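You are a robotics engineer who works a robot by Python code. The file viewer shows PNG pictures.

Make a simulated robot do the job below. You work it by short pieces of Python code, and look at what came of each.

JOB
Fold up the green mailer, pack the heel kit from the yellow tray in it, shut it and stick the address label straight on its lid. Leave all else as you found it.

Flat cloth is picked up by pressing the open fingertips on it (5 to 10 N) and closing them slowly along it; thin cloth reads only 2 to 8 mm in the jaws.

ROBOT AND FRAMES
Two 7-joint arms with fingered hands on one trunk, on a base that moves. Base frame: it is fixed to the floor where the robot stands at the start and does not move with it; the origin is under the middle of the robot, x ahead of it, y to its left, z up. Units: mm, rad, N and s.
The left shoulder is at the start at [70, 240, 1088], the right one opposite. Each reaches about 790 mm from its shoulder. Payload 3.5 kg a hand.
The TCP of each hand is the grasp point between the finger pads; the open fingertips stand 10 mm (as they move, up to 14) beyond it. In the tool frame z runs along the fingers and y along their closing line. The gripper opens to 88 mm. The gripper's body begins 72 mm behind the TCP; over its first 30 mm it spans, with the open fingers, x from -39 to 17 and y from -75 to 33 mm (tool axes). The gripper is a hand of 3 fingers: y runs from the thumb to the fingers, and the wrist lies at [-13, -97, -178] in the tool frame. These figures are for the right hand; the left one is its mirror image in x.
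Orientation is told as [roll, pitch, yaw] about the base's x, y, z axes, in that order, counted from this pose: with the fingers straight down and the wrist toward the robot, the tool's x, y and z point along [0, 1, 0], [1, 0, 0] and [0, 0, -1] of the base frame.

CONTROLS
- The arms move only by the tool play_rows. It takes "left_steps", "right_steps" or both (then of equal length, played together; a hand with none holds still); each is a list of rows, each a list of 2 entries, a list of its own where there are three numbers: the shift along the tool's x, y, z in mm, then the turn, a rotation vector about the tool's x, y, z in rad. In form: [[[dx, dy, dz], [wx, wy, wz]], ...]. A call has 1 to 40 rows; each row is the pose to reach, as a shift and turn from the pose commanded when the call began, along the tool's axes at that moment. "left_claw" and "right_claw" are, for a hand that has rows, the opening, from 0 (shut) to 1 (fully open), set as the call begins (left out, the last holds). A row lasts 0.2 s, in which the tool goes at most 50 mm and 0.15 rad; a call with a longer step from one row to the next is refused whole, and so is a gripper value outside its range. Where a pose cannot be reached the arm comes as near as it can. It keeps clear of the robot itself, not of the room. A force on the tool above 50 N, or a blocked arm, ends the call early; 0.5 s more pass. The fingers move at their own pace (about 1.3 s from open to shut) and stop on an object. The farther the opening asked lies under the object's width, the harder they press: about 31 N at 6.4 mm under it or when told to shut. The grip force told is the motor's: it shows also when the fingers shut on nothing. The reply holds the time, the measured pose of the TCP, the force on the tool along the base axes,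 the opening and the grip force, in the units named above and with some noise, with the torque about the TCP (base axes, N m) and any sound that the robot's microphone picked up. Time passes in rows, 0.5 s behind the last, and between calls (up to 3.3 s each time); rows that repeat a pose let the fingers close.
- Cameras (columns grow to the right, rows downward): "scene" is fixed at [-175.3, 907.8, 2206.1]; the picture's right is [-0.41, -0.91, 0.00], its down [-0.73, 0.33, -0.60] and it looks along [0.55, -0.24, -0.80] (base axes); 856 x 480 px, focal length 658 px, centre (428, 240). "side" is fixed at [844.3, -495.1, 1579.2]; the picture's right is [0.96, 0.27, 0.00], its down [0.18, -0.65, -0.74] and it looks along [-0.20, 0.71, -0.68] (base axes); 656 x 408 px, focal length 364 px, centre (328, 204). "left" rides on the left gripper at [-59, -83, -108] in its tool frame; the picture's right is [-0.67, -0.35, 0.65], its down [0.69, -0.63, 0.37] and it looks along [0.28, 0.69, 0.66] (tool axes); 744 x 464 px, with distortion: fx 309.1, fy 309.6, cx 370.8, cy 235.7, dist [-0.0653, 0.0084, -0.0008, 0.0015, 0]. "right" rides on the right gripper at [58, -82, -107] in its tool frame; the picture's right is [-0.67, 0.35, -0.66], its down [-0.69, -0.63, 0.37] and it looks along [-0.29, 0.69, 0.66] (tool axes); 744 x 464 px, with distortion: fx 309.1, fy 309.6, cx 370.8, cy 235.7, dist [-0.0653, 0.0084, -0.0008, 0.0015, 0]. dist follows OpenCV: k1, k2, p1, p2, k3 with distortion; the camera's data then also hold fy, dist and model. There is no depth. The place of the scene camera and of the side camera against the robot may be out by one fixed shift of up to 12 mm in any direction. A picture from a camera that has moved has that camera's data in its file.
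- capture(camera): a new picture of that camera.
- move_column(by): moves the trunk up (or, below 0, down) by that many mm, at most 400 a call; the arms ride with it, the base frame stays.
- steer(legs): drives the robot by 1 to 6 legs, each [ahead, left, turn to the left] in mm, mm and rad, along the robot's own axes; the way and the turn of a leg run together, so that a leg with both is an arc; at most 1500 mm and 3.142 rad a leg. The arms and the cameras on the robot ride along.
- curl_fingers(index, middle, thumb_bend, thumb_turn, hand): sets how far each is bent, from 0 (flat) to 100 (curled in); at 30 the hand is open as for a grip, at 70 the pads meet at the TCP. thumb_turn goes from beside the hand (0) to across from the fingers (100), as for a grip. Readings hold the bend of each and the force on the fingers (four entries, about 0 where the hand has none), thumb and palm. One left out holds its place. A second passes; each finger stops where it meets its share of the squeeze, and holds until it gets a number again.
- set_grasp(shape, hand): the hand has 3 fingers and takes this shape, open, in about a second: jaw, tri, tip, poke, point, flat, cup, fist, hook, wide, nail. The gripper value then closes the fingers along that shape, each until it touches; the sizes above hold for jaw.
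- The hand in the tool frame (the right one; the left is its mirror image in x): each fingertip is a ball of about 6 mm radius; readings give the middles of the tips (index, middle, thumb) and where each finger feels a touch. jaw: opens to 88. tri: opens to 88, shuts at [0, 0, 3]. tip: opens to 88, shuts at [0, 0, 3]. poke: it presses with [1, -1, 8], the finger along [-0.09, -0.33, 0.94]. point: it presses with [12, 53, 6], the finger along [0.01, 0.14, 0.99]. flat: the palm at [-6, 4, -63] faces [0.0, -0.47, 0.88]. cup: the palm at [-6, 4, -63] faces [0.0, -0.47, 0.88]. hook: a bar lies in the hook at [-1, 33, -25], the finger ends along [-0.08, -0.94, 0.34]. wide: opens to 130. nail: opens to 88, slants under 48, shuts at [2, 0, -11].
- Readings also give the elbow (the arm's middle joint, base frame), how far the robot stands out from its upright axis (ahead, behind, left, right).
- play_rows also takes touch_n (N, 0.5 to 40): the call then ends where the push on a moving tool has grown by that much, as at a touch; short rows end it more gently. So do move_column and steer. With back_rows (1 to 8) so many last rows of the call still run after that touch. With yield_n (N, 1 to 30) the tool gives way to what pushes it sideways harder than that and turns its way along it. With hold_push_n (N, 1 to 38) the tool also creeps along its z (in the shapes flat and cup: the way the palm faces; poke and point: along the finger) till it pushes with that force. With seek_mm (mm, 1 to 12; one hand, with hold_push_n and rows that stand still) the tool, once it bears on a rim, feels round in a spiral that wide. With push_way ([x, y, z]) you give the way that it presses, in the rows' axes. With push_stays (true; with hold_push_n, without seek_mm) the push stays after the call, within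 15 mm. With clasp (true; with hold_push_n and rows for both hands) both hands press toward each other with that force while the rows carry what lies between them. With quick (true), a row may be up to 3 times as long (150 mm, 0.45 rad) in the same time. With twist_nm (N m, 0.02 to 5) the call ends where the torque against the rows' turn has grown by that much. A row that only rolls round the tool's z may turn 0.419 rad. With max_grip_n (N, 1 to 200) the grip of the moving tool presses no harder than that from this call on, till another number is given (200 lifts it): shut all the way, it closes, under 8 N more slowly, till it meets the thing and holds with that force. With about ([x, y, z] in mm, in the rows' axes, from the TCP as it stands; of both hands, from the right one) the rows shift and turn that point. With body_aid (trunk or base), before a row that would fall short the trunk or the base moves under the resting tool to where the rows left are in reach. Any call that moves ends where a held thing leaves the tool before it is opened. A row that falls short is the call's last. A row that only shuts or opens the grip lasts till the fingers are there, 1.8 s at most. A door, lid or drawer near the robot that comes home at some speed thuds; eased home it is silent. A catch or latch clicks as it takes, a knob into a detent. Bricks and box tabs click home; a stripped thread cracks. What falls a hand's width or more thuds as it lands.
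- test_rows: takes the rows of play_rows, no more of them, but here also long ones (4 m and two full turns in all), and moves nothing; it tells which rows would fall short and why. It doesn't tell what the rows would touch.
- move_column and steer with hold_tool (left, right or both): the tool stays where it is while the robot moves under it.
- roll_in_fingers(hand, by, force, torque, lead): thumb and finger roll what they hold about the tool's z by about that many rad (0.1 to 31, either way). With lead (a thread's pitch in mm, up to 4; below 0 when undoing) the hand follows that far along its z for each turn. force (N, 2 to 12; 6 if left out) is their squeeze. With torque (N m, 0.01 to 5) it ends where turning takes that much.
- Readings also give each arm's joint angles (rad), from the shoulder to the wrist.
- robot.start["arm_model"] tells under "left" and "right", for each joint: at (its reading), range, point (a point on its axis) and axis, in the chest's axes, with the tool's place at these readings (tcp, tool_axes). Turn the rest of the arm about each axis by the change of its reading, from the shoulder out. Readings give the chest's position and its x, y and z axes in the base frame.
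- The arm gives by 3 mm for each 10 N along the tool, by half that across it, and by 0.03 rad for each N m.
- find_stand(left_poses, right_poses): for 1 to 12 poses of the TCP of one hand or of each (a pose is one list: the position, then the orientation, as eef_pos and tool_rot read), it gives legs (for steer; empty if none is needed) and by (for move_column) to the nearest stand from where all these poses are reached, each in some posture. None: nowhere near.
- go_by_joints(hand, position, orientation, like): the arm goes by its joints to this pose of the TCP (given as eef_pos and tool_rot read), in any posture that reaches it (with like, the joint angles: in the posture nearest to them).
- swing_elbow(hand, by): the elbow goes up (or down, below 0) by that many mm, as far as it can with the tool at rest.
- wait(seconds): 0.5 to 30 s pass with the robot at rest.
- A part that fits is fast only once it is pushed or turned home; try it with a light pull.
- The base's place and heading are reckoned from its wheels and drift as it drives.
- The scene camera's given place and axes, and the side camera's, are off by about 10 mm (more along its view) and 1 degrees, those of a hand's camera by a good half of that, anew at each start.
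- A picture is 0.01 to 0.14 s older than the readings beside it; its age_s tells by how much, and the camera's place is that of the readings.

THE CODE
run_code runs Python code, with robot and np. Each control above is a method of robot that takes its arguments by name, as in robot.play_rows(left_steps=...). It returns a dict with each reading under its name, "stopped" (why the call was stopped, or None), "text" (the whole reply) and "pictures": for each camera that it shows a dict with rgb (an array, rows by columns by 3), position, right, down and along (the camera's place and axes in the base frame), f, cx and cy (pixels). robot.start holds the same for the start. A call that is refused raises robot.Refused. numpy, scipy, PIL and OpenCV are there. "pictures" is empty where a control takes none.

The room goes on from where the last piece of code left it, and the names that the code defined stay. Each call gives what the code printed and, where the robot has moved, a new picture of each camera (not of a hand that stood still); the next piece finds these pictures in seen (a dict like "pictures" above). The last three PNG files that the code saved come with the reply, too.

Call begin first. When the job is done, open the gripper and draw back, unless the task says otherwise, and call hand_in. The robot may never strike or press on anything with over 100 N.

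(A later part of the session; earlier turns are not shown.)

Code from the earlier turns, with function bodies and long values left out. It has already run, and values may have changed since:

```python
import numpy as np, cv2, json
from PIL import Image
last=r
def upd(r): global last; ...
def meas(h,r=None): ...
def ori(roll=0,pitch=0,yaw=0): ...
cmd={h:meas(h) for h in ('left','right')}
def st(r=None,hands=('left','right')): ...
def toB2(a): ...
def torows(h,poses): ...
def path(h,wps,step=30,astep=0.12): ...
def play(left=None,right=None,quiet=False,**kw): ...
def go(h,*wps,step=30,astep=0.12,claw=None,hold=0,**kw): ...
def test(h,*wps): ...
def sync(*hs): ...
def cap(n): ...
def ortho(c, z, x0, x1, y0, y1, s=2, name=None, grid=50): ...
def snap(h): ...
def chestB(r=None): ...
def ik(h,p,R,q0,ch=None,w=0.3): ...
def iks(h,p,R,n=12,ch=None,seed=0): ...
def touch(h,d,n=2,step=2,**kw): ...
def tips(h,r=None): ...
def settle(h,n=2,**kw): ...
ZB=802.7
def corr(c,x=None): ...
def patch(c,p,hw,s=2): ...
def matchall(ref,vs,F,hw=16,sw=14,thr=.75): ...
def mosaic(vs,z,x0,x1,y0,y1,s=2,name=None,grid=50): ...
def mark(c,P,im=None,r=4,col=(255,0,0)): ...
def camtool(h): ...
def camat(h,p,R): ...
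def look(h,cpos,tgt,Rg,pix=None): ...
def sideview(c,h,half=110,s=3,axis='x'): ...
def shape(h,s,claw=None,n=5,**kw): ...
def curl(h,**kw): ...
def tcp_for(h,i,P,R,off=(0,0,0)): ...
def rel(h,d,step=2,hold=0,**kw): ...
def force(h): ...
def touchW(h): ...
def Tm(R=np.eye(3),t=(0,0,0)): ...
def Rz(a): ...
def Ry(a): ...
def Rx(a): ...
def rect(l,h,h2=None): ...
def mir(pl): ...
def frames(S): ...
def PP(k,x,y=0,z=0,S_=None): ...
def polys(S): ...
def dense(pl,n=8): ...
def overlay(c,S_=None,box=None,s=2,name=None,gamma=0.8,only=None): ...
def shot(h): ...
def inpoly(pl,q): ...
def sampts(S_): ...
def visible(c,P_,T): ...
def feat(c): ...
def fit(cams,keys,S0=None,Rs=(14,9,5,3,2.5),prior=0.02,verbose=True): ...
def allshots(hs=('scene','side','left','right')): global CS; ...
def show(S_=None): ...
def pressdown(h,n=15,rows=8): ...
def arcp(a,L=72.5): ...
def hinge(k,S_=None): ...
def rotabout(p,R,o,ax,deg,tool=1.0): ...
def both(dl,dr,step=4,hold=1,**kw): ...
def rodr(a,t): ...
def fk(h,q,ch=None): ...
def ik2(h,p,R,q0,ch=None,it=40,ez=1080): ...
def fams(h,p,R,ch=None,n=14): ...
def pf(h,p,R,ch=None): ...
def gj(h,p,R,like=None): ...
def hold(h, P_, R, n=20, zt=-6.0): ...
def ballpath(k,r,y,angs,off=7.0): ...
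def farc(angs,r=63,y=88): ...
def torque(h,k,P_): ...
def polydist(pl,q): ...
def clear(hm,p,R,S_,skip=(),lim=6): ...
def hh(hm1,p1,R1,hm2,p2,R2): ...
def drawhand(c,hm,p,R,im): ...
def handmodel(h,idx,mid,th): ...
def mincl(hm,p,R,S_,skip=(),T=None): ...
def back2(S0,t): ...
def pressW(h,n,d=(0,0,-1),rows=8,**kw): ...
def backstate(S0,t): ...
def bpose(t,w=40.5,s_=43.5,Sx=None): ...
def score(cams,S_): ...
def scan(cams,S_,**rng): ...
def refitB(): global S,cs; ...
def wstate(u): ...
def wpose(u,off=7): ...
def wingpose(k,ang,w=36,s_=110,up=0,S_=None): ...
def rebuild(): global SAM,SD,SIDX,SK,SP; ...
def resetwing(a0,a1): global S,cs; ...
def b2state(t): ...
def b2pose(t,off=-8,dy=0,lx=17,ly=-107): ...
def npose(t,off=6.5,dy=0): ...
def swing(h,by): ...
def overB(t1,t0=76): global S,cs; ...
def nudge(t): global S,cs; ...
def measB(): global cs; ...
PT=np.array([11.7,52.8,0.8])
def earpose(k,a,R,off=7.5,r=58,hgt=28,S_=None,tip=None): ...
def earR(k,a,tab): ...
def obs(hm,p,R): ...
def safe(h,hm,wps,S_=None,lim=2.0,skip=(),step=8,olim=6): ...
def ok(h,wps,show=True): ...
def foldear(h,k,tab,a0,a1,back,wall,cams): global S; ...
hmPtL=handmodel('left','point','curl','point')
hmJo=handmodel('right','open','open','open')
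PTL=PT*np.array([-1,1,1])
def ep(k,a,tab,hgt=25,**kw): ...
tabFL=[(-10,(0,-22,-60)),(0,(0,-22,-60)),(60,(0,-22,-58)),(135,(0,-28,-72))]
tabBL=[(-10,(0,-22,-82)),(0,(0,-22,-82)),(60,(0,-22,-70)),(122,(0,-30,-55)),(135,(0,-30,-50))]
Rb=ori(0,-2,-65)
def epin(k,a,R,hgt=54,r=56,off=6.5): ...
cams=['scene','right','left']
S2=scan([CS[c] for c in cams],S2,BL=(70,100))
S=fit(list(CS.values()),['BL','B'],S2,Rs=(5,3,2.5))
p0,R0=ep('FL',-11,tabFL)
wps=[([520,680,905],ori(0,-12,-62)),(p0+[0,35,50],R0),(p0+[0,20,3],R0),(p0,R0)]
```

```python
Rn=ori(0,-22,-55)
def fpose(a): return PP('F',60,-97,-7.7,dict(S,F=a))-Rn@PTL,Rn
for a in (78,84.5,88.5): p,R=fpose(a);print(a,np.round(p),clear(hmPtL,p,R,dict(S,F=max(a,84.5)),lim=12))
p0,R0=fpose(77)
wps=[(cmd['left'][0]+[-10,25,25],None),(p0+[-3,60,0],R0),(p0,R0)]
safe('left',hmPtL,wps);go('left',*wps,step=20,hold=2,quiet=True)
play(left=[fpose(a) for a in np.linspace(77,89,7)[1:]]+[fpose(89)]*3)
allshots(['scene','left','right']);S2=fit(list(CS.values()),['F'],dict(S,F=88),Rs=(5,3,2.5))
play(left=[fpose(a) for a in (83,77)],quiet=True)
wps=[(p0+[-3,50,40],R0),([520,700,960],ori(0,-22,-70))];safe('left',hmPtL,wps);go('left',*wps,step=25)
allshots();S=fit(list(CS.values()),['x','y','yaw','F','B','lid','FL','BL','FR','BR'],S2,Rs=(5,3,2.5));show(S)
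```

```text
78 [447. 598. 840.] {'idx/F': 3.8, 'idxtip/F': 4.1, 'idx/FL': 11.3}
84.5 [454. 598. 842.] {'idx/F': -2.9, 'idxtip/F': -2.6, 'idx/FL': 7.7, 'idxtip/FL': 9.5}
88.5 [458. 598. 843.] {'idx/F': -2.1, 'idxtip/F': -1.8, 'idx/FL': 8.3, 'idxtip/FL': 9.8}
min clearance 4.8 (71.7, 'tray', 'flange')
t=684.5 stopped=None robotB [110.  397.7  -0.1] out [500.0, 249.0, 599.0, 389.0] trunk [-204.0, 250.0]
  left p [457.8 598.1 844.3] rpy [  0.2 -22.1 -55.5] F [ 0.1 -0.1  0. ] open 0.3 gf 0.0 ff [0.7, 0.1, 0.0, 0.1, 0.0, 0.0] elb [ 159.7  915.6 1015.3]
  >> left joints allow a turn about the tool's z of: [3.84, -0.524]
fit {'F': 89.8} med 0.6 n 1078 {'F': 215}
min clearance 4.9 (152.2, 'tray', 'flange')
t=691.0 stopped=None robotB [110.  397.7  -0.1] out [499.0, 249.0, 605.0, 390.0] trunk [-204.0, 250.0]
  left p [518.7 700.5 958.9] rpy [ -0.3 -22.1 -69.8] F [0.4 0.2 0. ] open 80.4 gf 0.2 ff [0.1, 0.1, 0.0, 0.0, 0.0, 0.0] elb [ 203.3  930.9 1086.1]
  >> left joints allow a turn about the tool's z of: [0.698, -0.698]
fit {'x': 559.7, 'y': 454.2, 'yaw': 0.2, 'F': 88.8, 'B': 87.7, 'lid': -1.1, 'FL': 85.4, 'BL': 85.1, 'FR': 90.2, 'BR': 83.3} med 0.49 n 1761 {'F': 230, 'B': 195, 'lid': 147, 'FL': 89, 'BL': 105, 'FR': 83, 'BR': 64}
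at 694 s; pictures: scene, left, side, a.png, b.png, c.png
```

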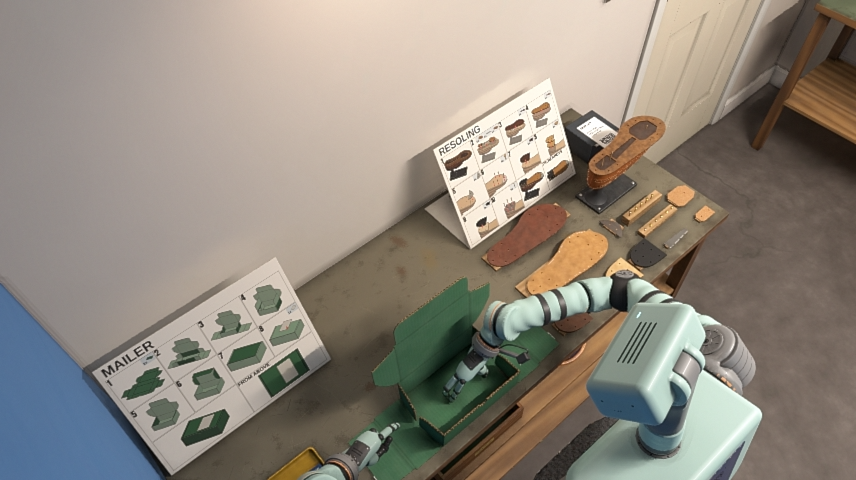

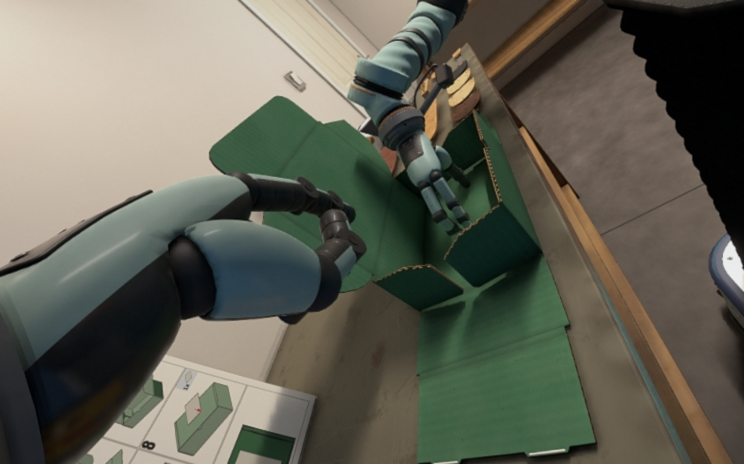

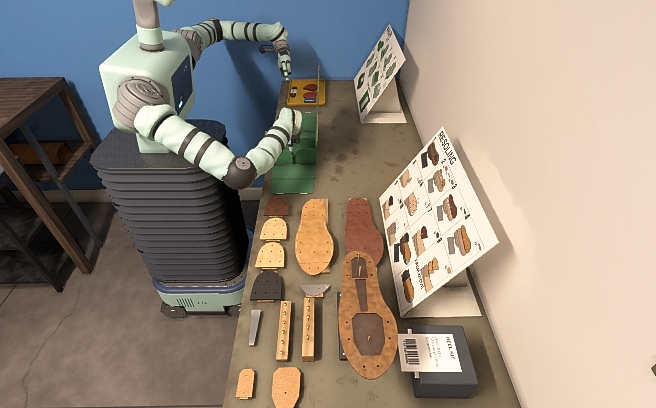

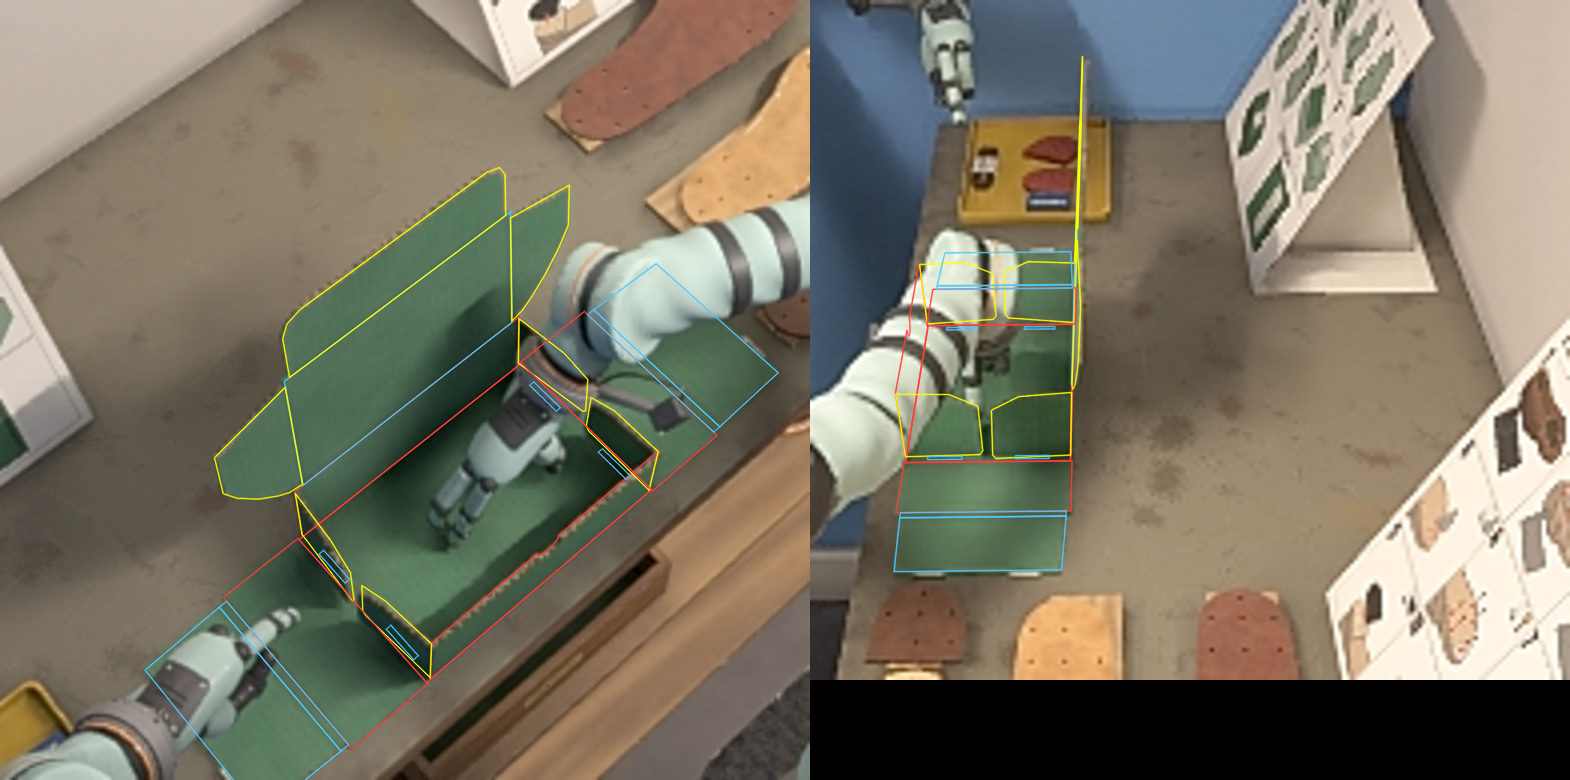

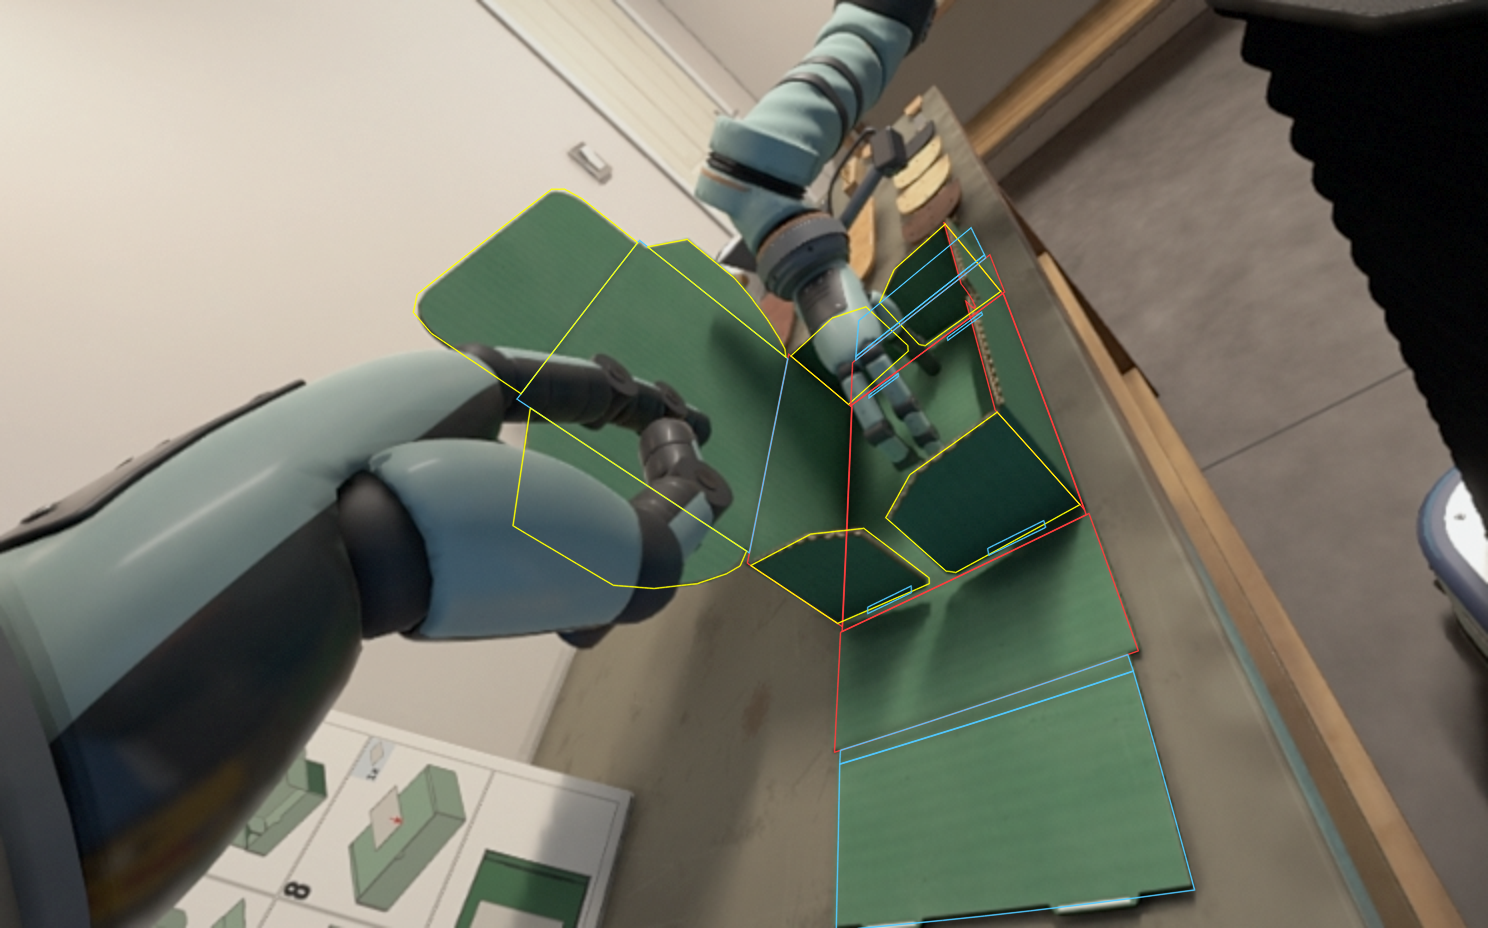

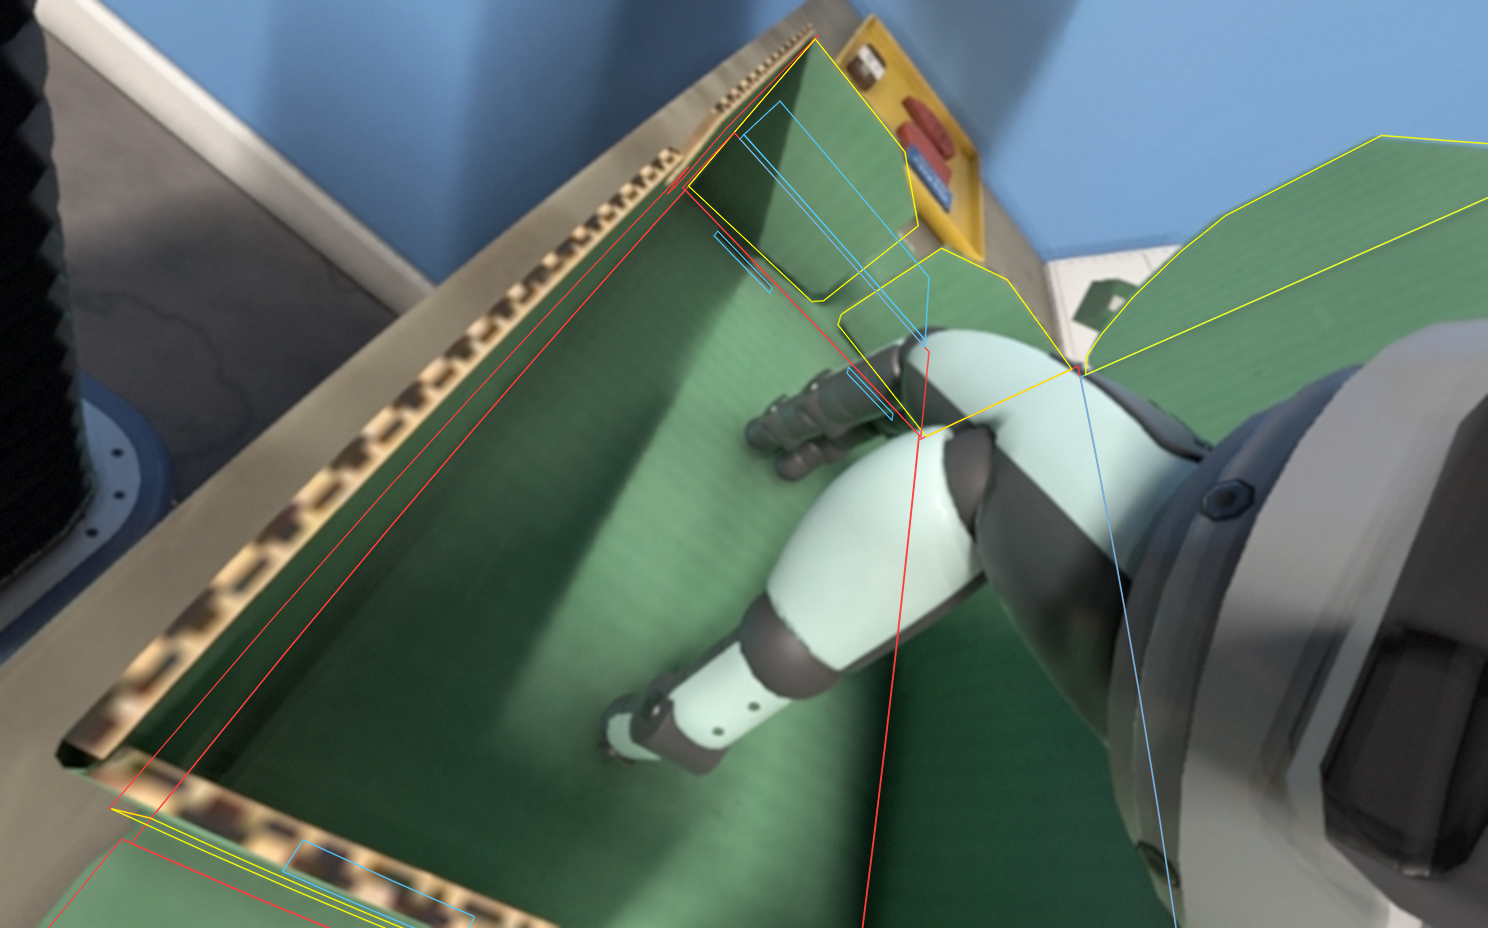

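```python
sync('right');p,R=cmd['right']
go('right',(p+[0,0,15],ori(0,0,85)),(p+[-10,-10,130],ori(0,0,85)),step=15)
allshots();S=fit(list(CS.values()),['x','y','yaw','F','B','lid','FL','BL','FR','BR'],S,Rs=(5,3,2.5));overlay(CS['right'],S,None,2,'c.png')
r=upd(robot.steer(legs=[[-55,0,0]]));sync();st()
print(last['right_joint angles'],last['left_joint angles'])
Rp=ori(0,0,0)
pf('right',PP('F',58,30,0),Rp);pf('right',PP('F',58,30,0)+[-50,36,0],Rp)
```

```text
t=697.9 stopped=None robotB [110.  397.7  -0.1] out [487.0, 249.0, 606.0, 403.0] trunk [-204.0, 250.0]
  right p [542.7 421.1 932.6] rpy [ 0.3  0.1 85.2] F [0.2 0.4 0.4] open 82.0 gf 0.1 ff [0.0, 0.1, 0.0, 0.0, 0.0, 0.0] elb [ 468.    48.7 1059.9]
  >> right joints allow a turn about the tool's z of: [2.269, -1.571]
fit {'x': 559.7, 'y': 453.4, 'yaw': 0.1, 'F': 89.9, 'B': 88.0, 'lid': -2.7, 'FL': 83.8, 'BL': 84.8, 'FR': 92.8, 'BR': 81.8} med 0.44 n 1950 {'F': 239, 'B': 224, 'lid': 202, 'FL': 104, 'BL': 101, 'FR': 119, 'BR': 78}
t=699.4 stopped=None robotB [ 57.3 393.1  -0.1] out [487.0, 263.0, 606.0, 403.0] trunk [-205.0, 250.0]
  left p [465.2 700.4 960. ] rpy [ -0.3 -22.1 -69.7] F [ 0.4 -1.4 -0.2] open 80.4 gf 0.0 ff [0.0, 0.0, 0.1, 0.1, 0.0, 0.0] elb [ 145.4  930.2 1081.1]
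  right p [488.5 422.6 933.5] rpy [ 0.3  0.1 85.2] F [-0.6 -0.9  0.5] open 82.0 gf 0.0 ff [0.1, 0.0, 0.1, 0.0, 0.0, 0.1] elb [ 413.7   52.  1059.6]
[1.326, 0.695, -0.993, 1.887, 1.812, -1.33, 0.269] [0.061, 1.443, 0.099, 1.951, 2.634, -1.157, -0.782]
right [485.5 423.3 860.2] [0. 0. 0.]
     [1.53, 0.48, -1.47, 1.98, 1.37, -1.97, 2.52] 0.49 [ 435.7  131.4 1086.7]
     [2.13, 0.36, -2.02, 1.98, -2.49, 1.29, -1.19] 0.37 [ 419.9  211.8 1243. ]
     [1.27, 0.41, -1.22, 1.98, 2.86, 2.24, -2.31] 0.0 [ 412.   125.6 1010.1]
right [435.5 459.3 860.2] [0. 0. 0.]
     [2.21, 0.2, -1.98, 2.0, -2.43, 1.35, -1.07] 0.43 [ 402.5  264.1 1250.5]
     [1.72, 0.32, -1.61, 2.0, 1.49, -1.95, 2.77] 0.23 [ 439.2  192.9 1127.7]
     [1.37, 0.29, -1.34, 2.0, 2.84, 2.37, -2.2] 0.02 [ 419.4  171.2 1024.8]
at 699 s; pictures: scene, right, left, side, c.png
```

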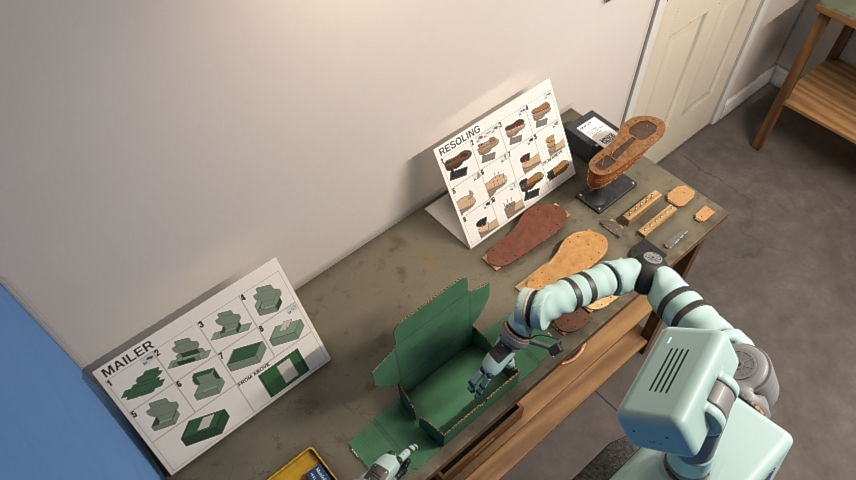

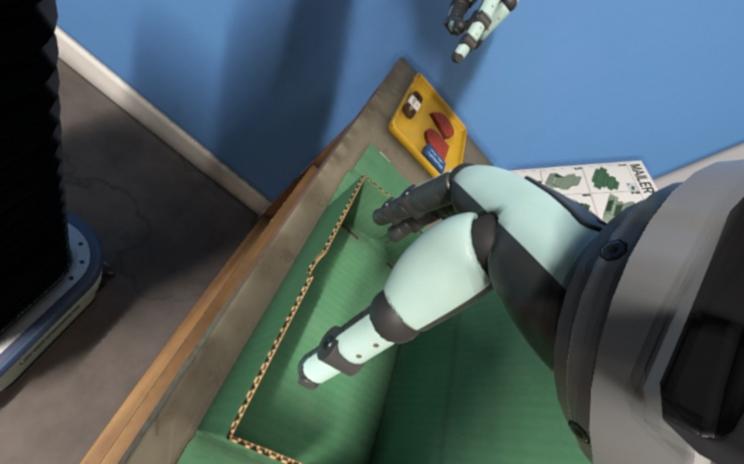

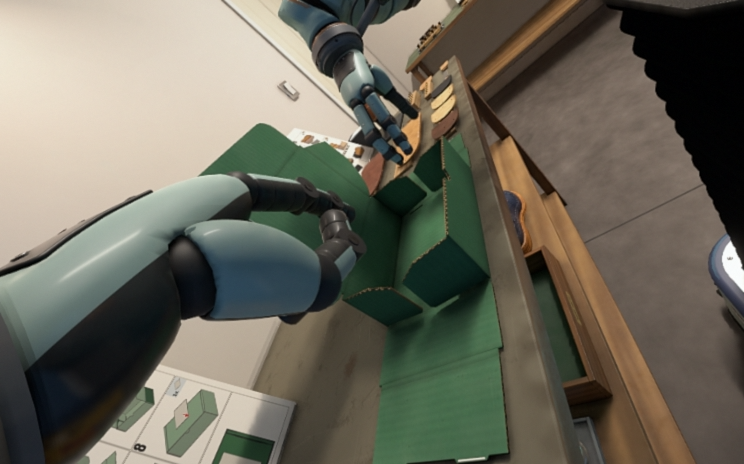

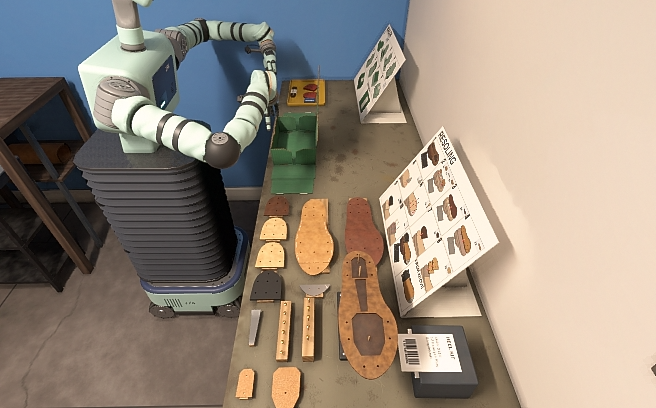

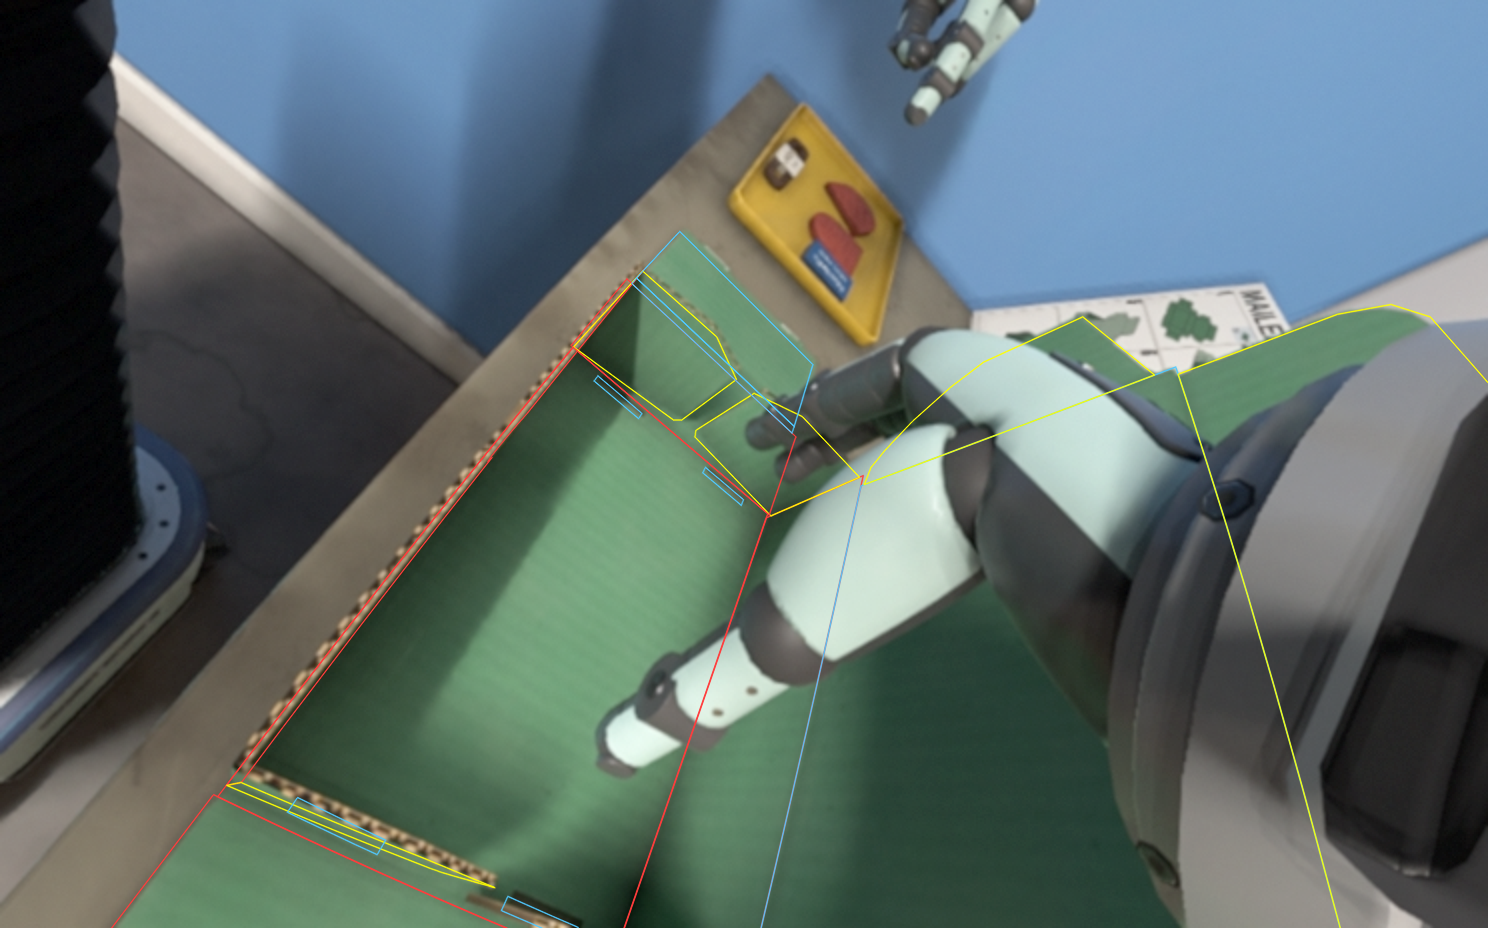

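```python
wps=[([535,400,975],ori(0,0,60))]
safe('right',hmJo,wps);go('right',*wps,hold=2)
allshots();c=CS['right'];print(c['position'])
a=ortho(c,802.2+70,465,655,300,400,5,None,grid=25);b=ortho(c,ZB,465,655,300,400,5,None,grid=25)
Image.fromarray(np.hstack([a,b])).save('a.png')
S2=fit(list(CS.values()),['x','y','yaw','F','B','lid','FL','BL','FR','BR'],S,Rs=(5,3,2.5));overlay(c,S2,None,2,'c.png')
```

```text
min clearance 55.0 (225.2, 'soles', 'thtip')
t=701.5 stopped=None robotB [ 57.5 393.2  -0.1] out [524.0, 263.0, 606.0, 421.0] trunk [-205.0, 250.0]
  right p [534.7 397.7 972.5] rpy [ 0.1 -0.2 60.2] F [-0.3  0.4  0.5] open 82.0 gf 0.0 ff [0.0, 0.0, 0.0, 0.0, 0.0, 0.0] elb [ 412.7   33.4 1103.5]
  >> right joints allow a turn about the tool's z of: [2.094, -1.571]
[ 437.1  345.2 1090.1]
fit {'x': 560.6, 'y': 453.9, 'yaw': 0.0, 'F': 89.6, 'B': 89.2, 'lid': -4.3, 'FL': 84.5, 'BL': 84.8, 'FR': 94.2, 'BR': 87.2} med 0.45 n 2185 {'F': 294, 'B': 244, 'lid': 205, 'FL': 114, 'BL': 113, 'FR': 114, 'BR': 110}
at 701 s; pictures: scene, right, side, a.png, c.png
```

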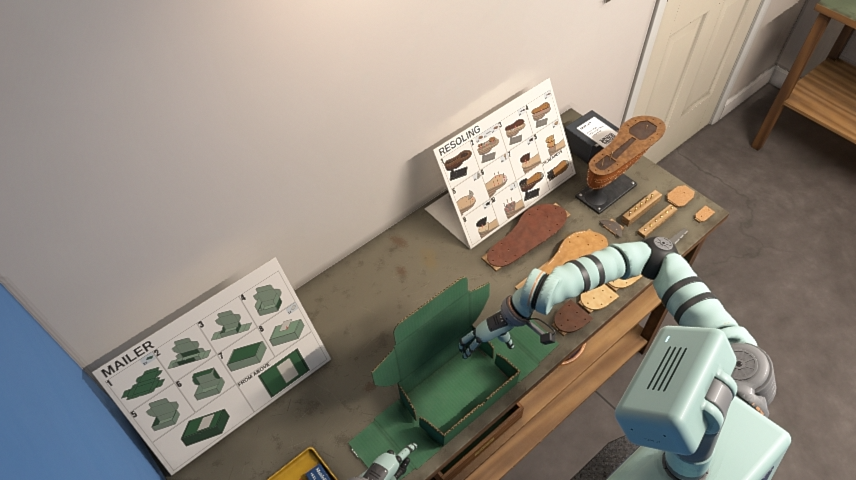

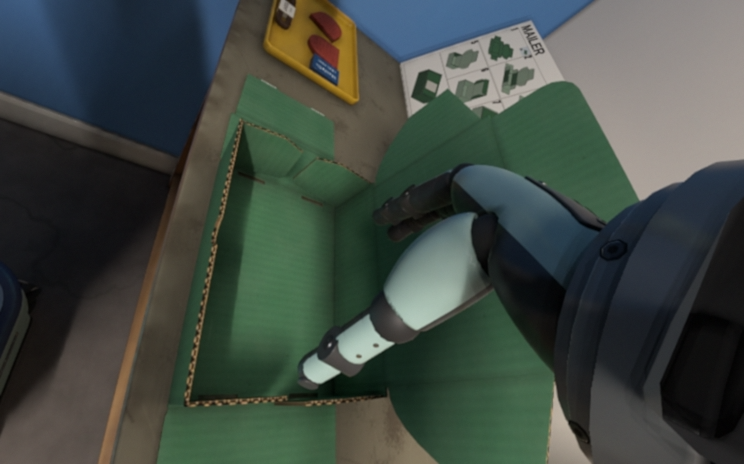

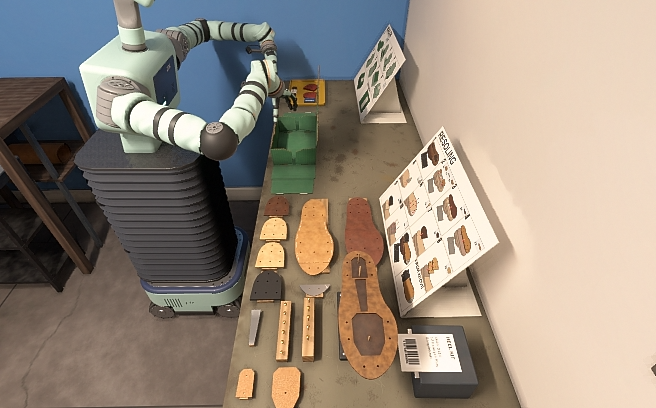

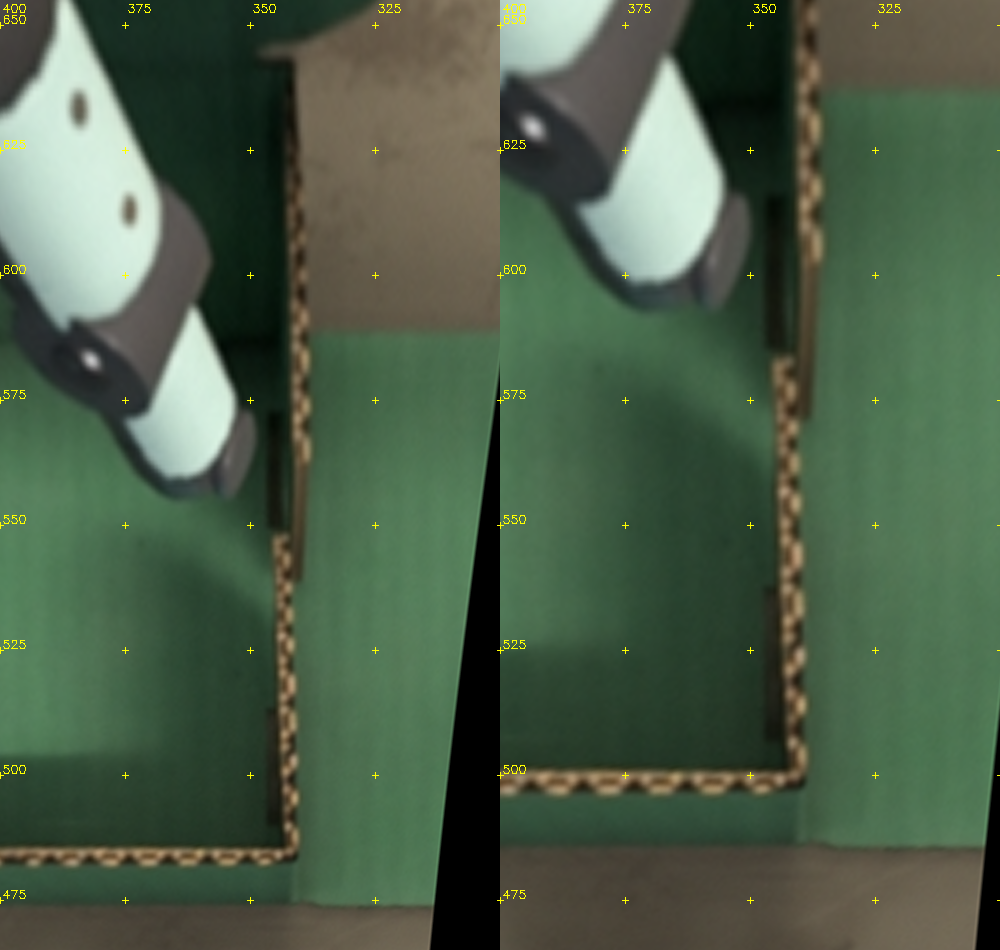

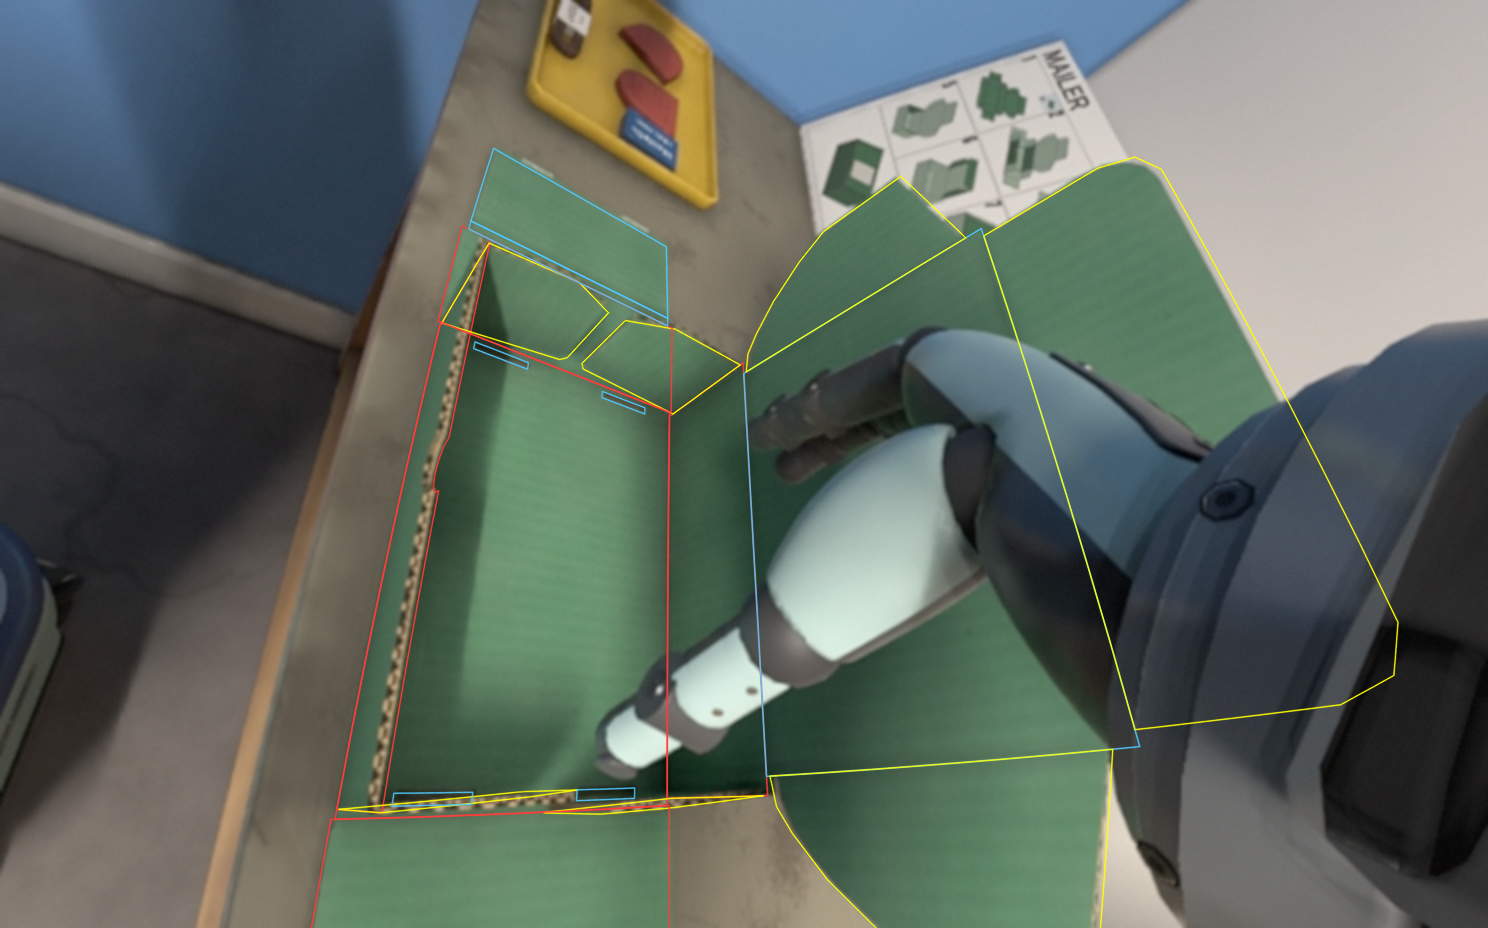

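```python
S.update(x=560.2,y=454.2,yaw=0.1,F=88.8,B=88.3,lid=-2.5,FR=92,BR=87,FL=84.5,BL=85)
Rp=ori(15,0,0);pp=np.array([484.5,426,859.])
pf('right',pp,Rp);pf('right',pp+[-50,36,0],Rp)
hmJh=handmodel('right','half','half','half')
settle('right',3,right_claw=0.5)
wps=[(pp+[0,-20,90],ori(10,0,25)),(pp+[0,-12,45],Rp),(pp,Rp)]
safe('right',hmJh,wps);assert ok('right',wps+[(pp+[-50,36,0],Rp)])
go('right',*wps,step=20,hold=2)
print(last['right_joint angles']);allshots();overlay(CS['right'],S,None,2,'c.png')
```

```text
right [484.5 426.  859. ] [15.  0.  0.]
     [1.42, 0.6, -1.43, 2.09, 1.1, -1.71, 2.49] 0.42 [ 423.4   85.2 1065.1]
     [2.51, 0.08, -2.47, 2.06, 0.67, -0.7, -2.77] 0.09 [ 349.5  307.6 1305.9]
     [1.98, 0.52, -1.97, 2.09, -2.79, 1.24, -1.0] 0.07 [ 432.5  153.  1213. ]
right [434.5 462.  859. ] [15.  0.  0.]
     [1.47, 0.44, -1.48, 2.13, 1.18, -1.9, 2.73] 0.27 [ 430.7  134.2 1062.5]
     [2.13, 0.31, -2.02, 2.12, -2.73, 1.28, -0.77] 0.13 [ 417.6  226.3 1238.8]
     [2.48, 0.07, -2.26, 2.11, 0.97, -0.9, -2.91] 0.1 [ 352.   310.9 1299.1]
min clearance 20.9 (230.2, 'soles', 'flange')
t=705.9 stopped=None robotB [ 57.5 393.2  -0.1] out [483.0, 263.0, 606.0, 368.0] trunk [-205.0, 250.0]
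  right p [483.2 424.3 857.7] rpy [14.9  0.   0.2] F [ 0.1  0.4 -0.5] open 44.0 gf 0.1 ff [0.1, 0.1, 0.0, 0.0, 0.0, 0.0] elb [ 412.6   78.4 1036.8]
  >> right joints allow a turn about the tool's z of: [0.349, -1.396]
[1.306, 0.59, -1.325, 2.114, 1.089, -1.803, 2.442]
at 706 s; pictures: scene, right, side, c.png
```

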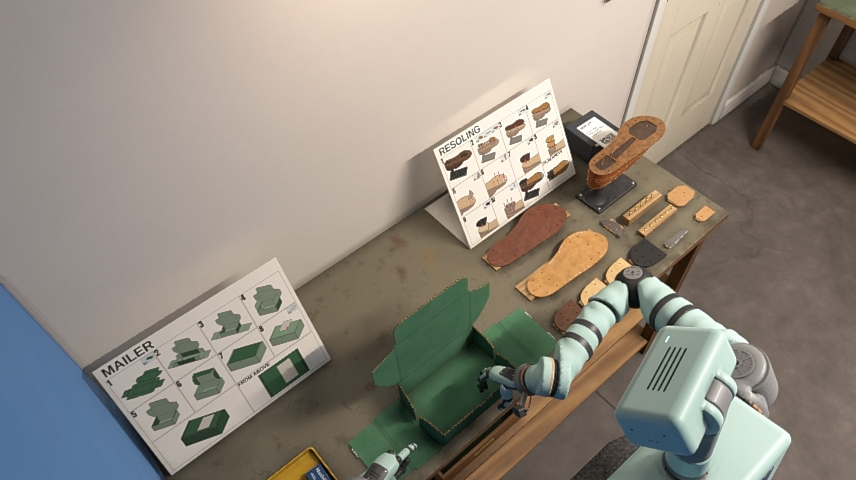

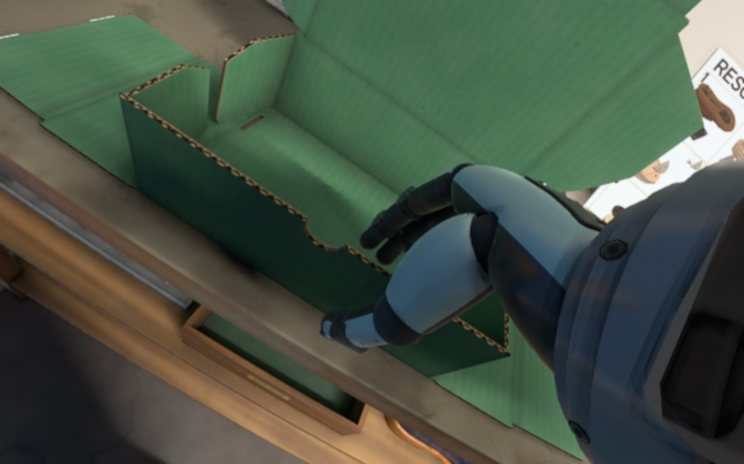

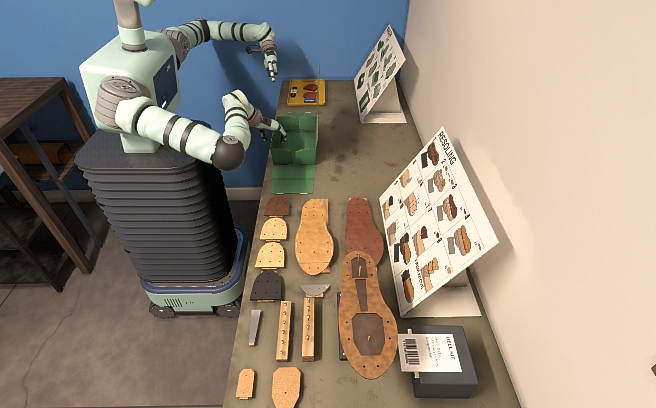

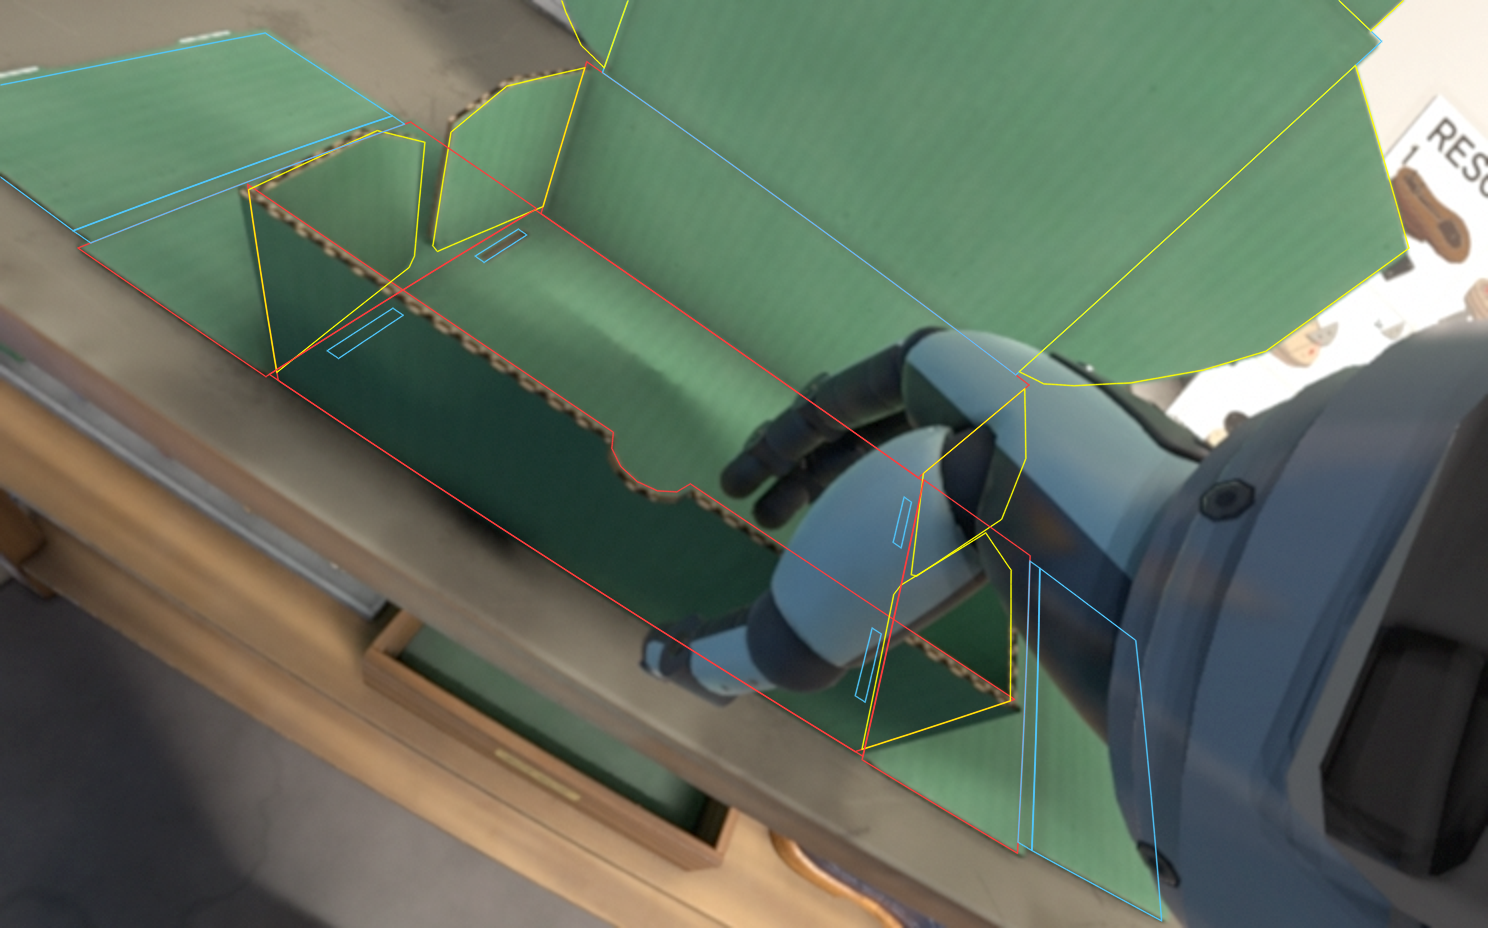

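```python
sync('right')
play(right=[cmd['right']]*6,right_claw=0.0,max_grip_n=14)
rel('right',[-50,34,0],step=5,hold=2)
allshots();S2=fit(list(CS.values()),['x','y','yaw','F','B','lid'],dict(S,x=S['x']-50,y=S['y']+34),Rs=(9,5,3,2.5));show(S2)
```

```text
t=709.3 stopped=None robotB [ 57.5 393.2  -0.1] out [465.0, 263.0, 606.0, 368.0] trunk [-205.0, 250.0]
  right p [483.3 424.2 857.9] rpy [14.9 -0.1  0.2] F [-0.3  0.9 -0.2] open 0.2 gf 14.3 ff [8.5, 4.6, 0.0, 0.0, 13.1, 0.1] elb [ 412.6   78.4 1036.8]
  >> right joints allow a turn about the tool's z of: [0.349, -1.396]
t=712.4 stopped=None robotB [ 57.5 393.2  -0.1] out [435.0, 263.0, 606.0, 331.0] trunk [-205.0, 250.0]
  right p [435.  458.9 856.9] rpy [15.  -0.1  0.2] F [1.  1.7 0.3] open 0.2 gf 14.2 ff [9.5, 3.8, 0.0, 0.0, 13.1, 0.1] elb [ 414.1  125.  1020.2]
  >> right joints allow a turn about the tool's z of: [0.175, -3.316]
fit {'x': 513.2, 'y': 484.0, 'yaw': -2.6, 'F': 85.5, 'B': 88.6, 'lid': -2.4} med 0.56 n 1801 {'F': 212, 'B': 215, 'lid': 176}
at 712 s; pictures: scene, right, side, a.png, b.png, c.png
```

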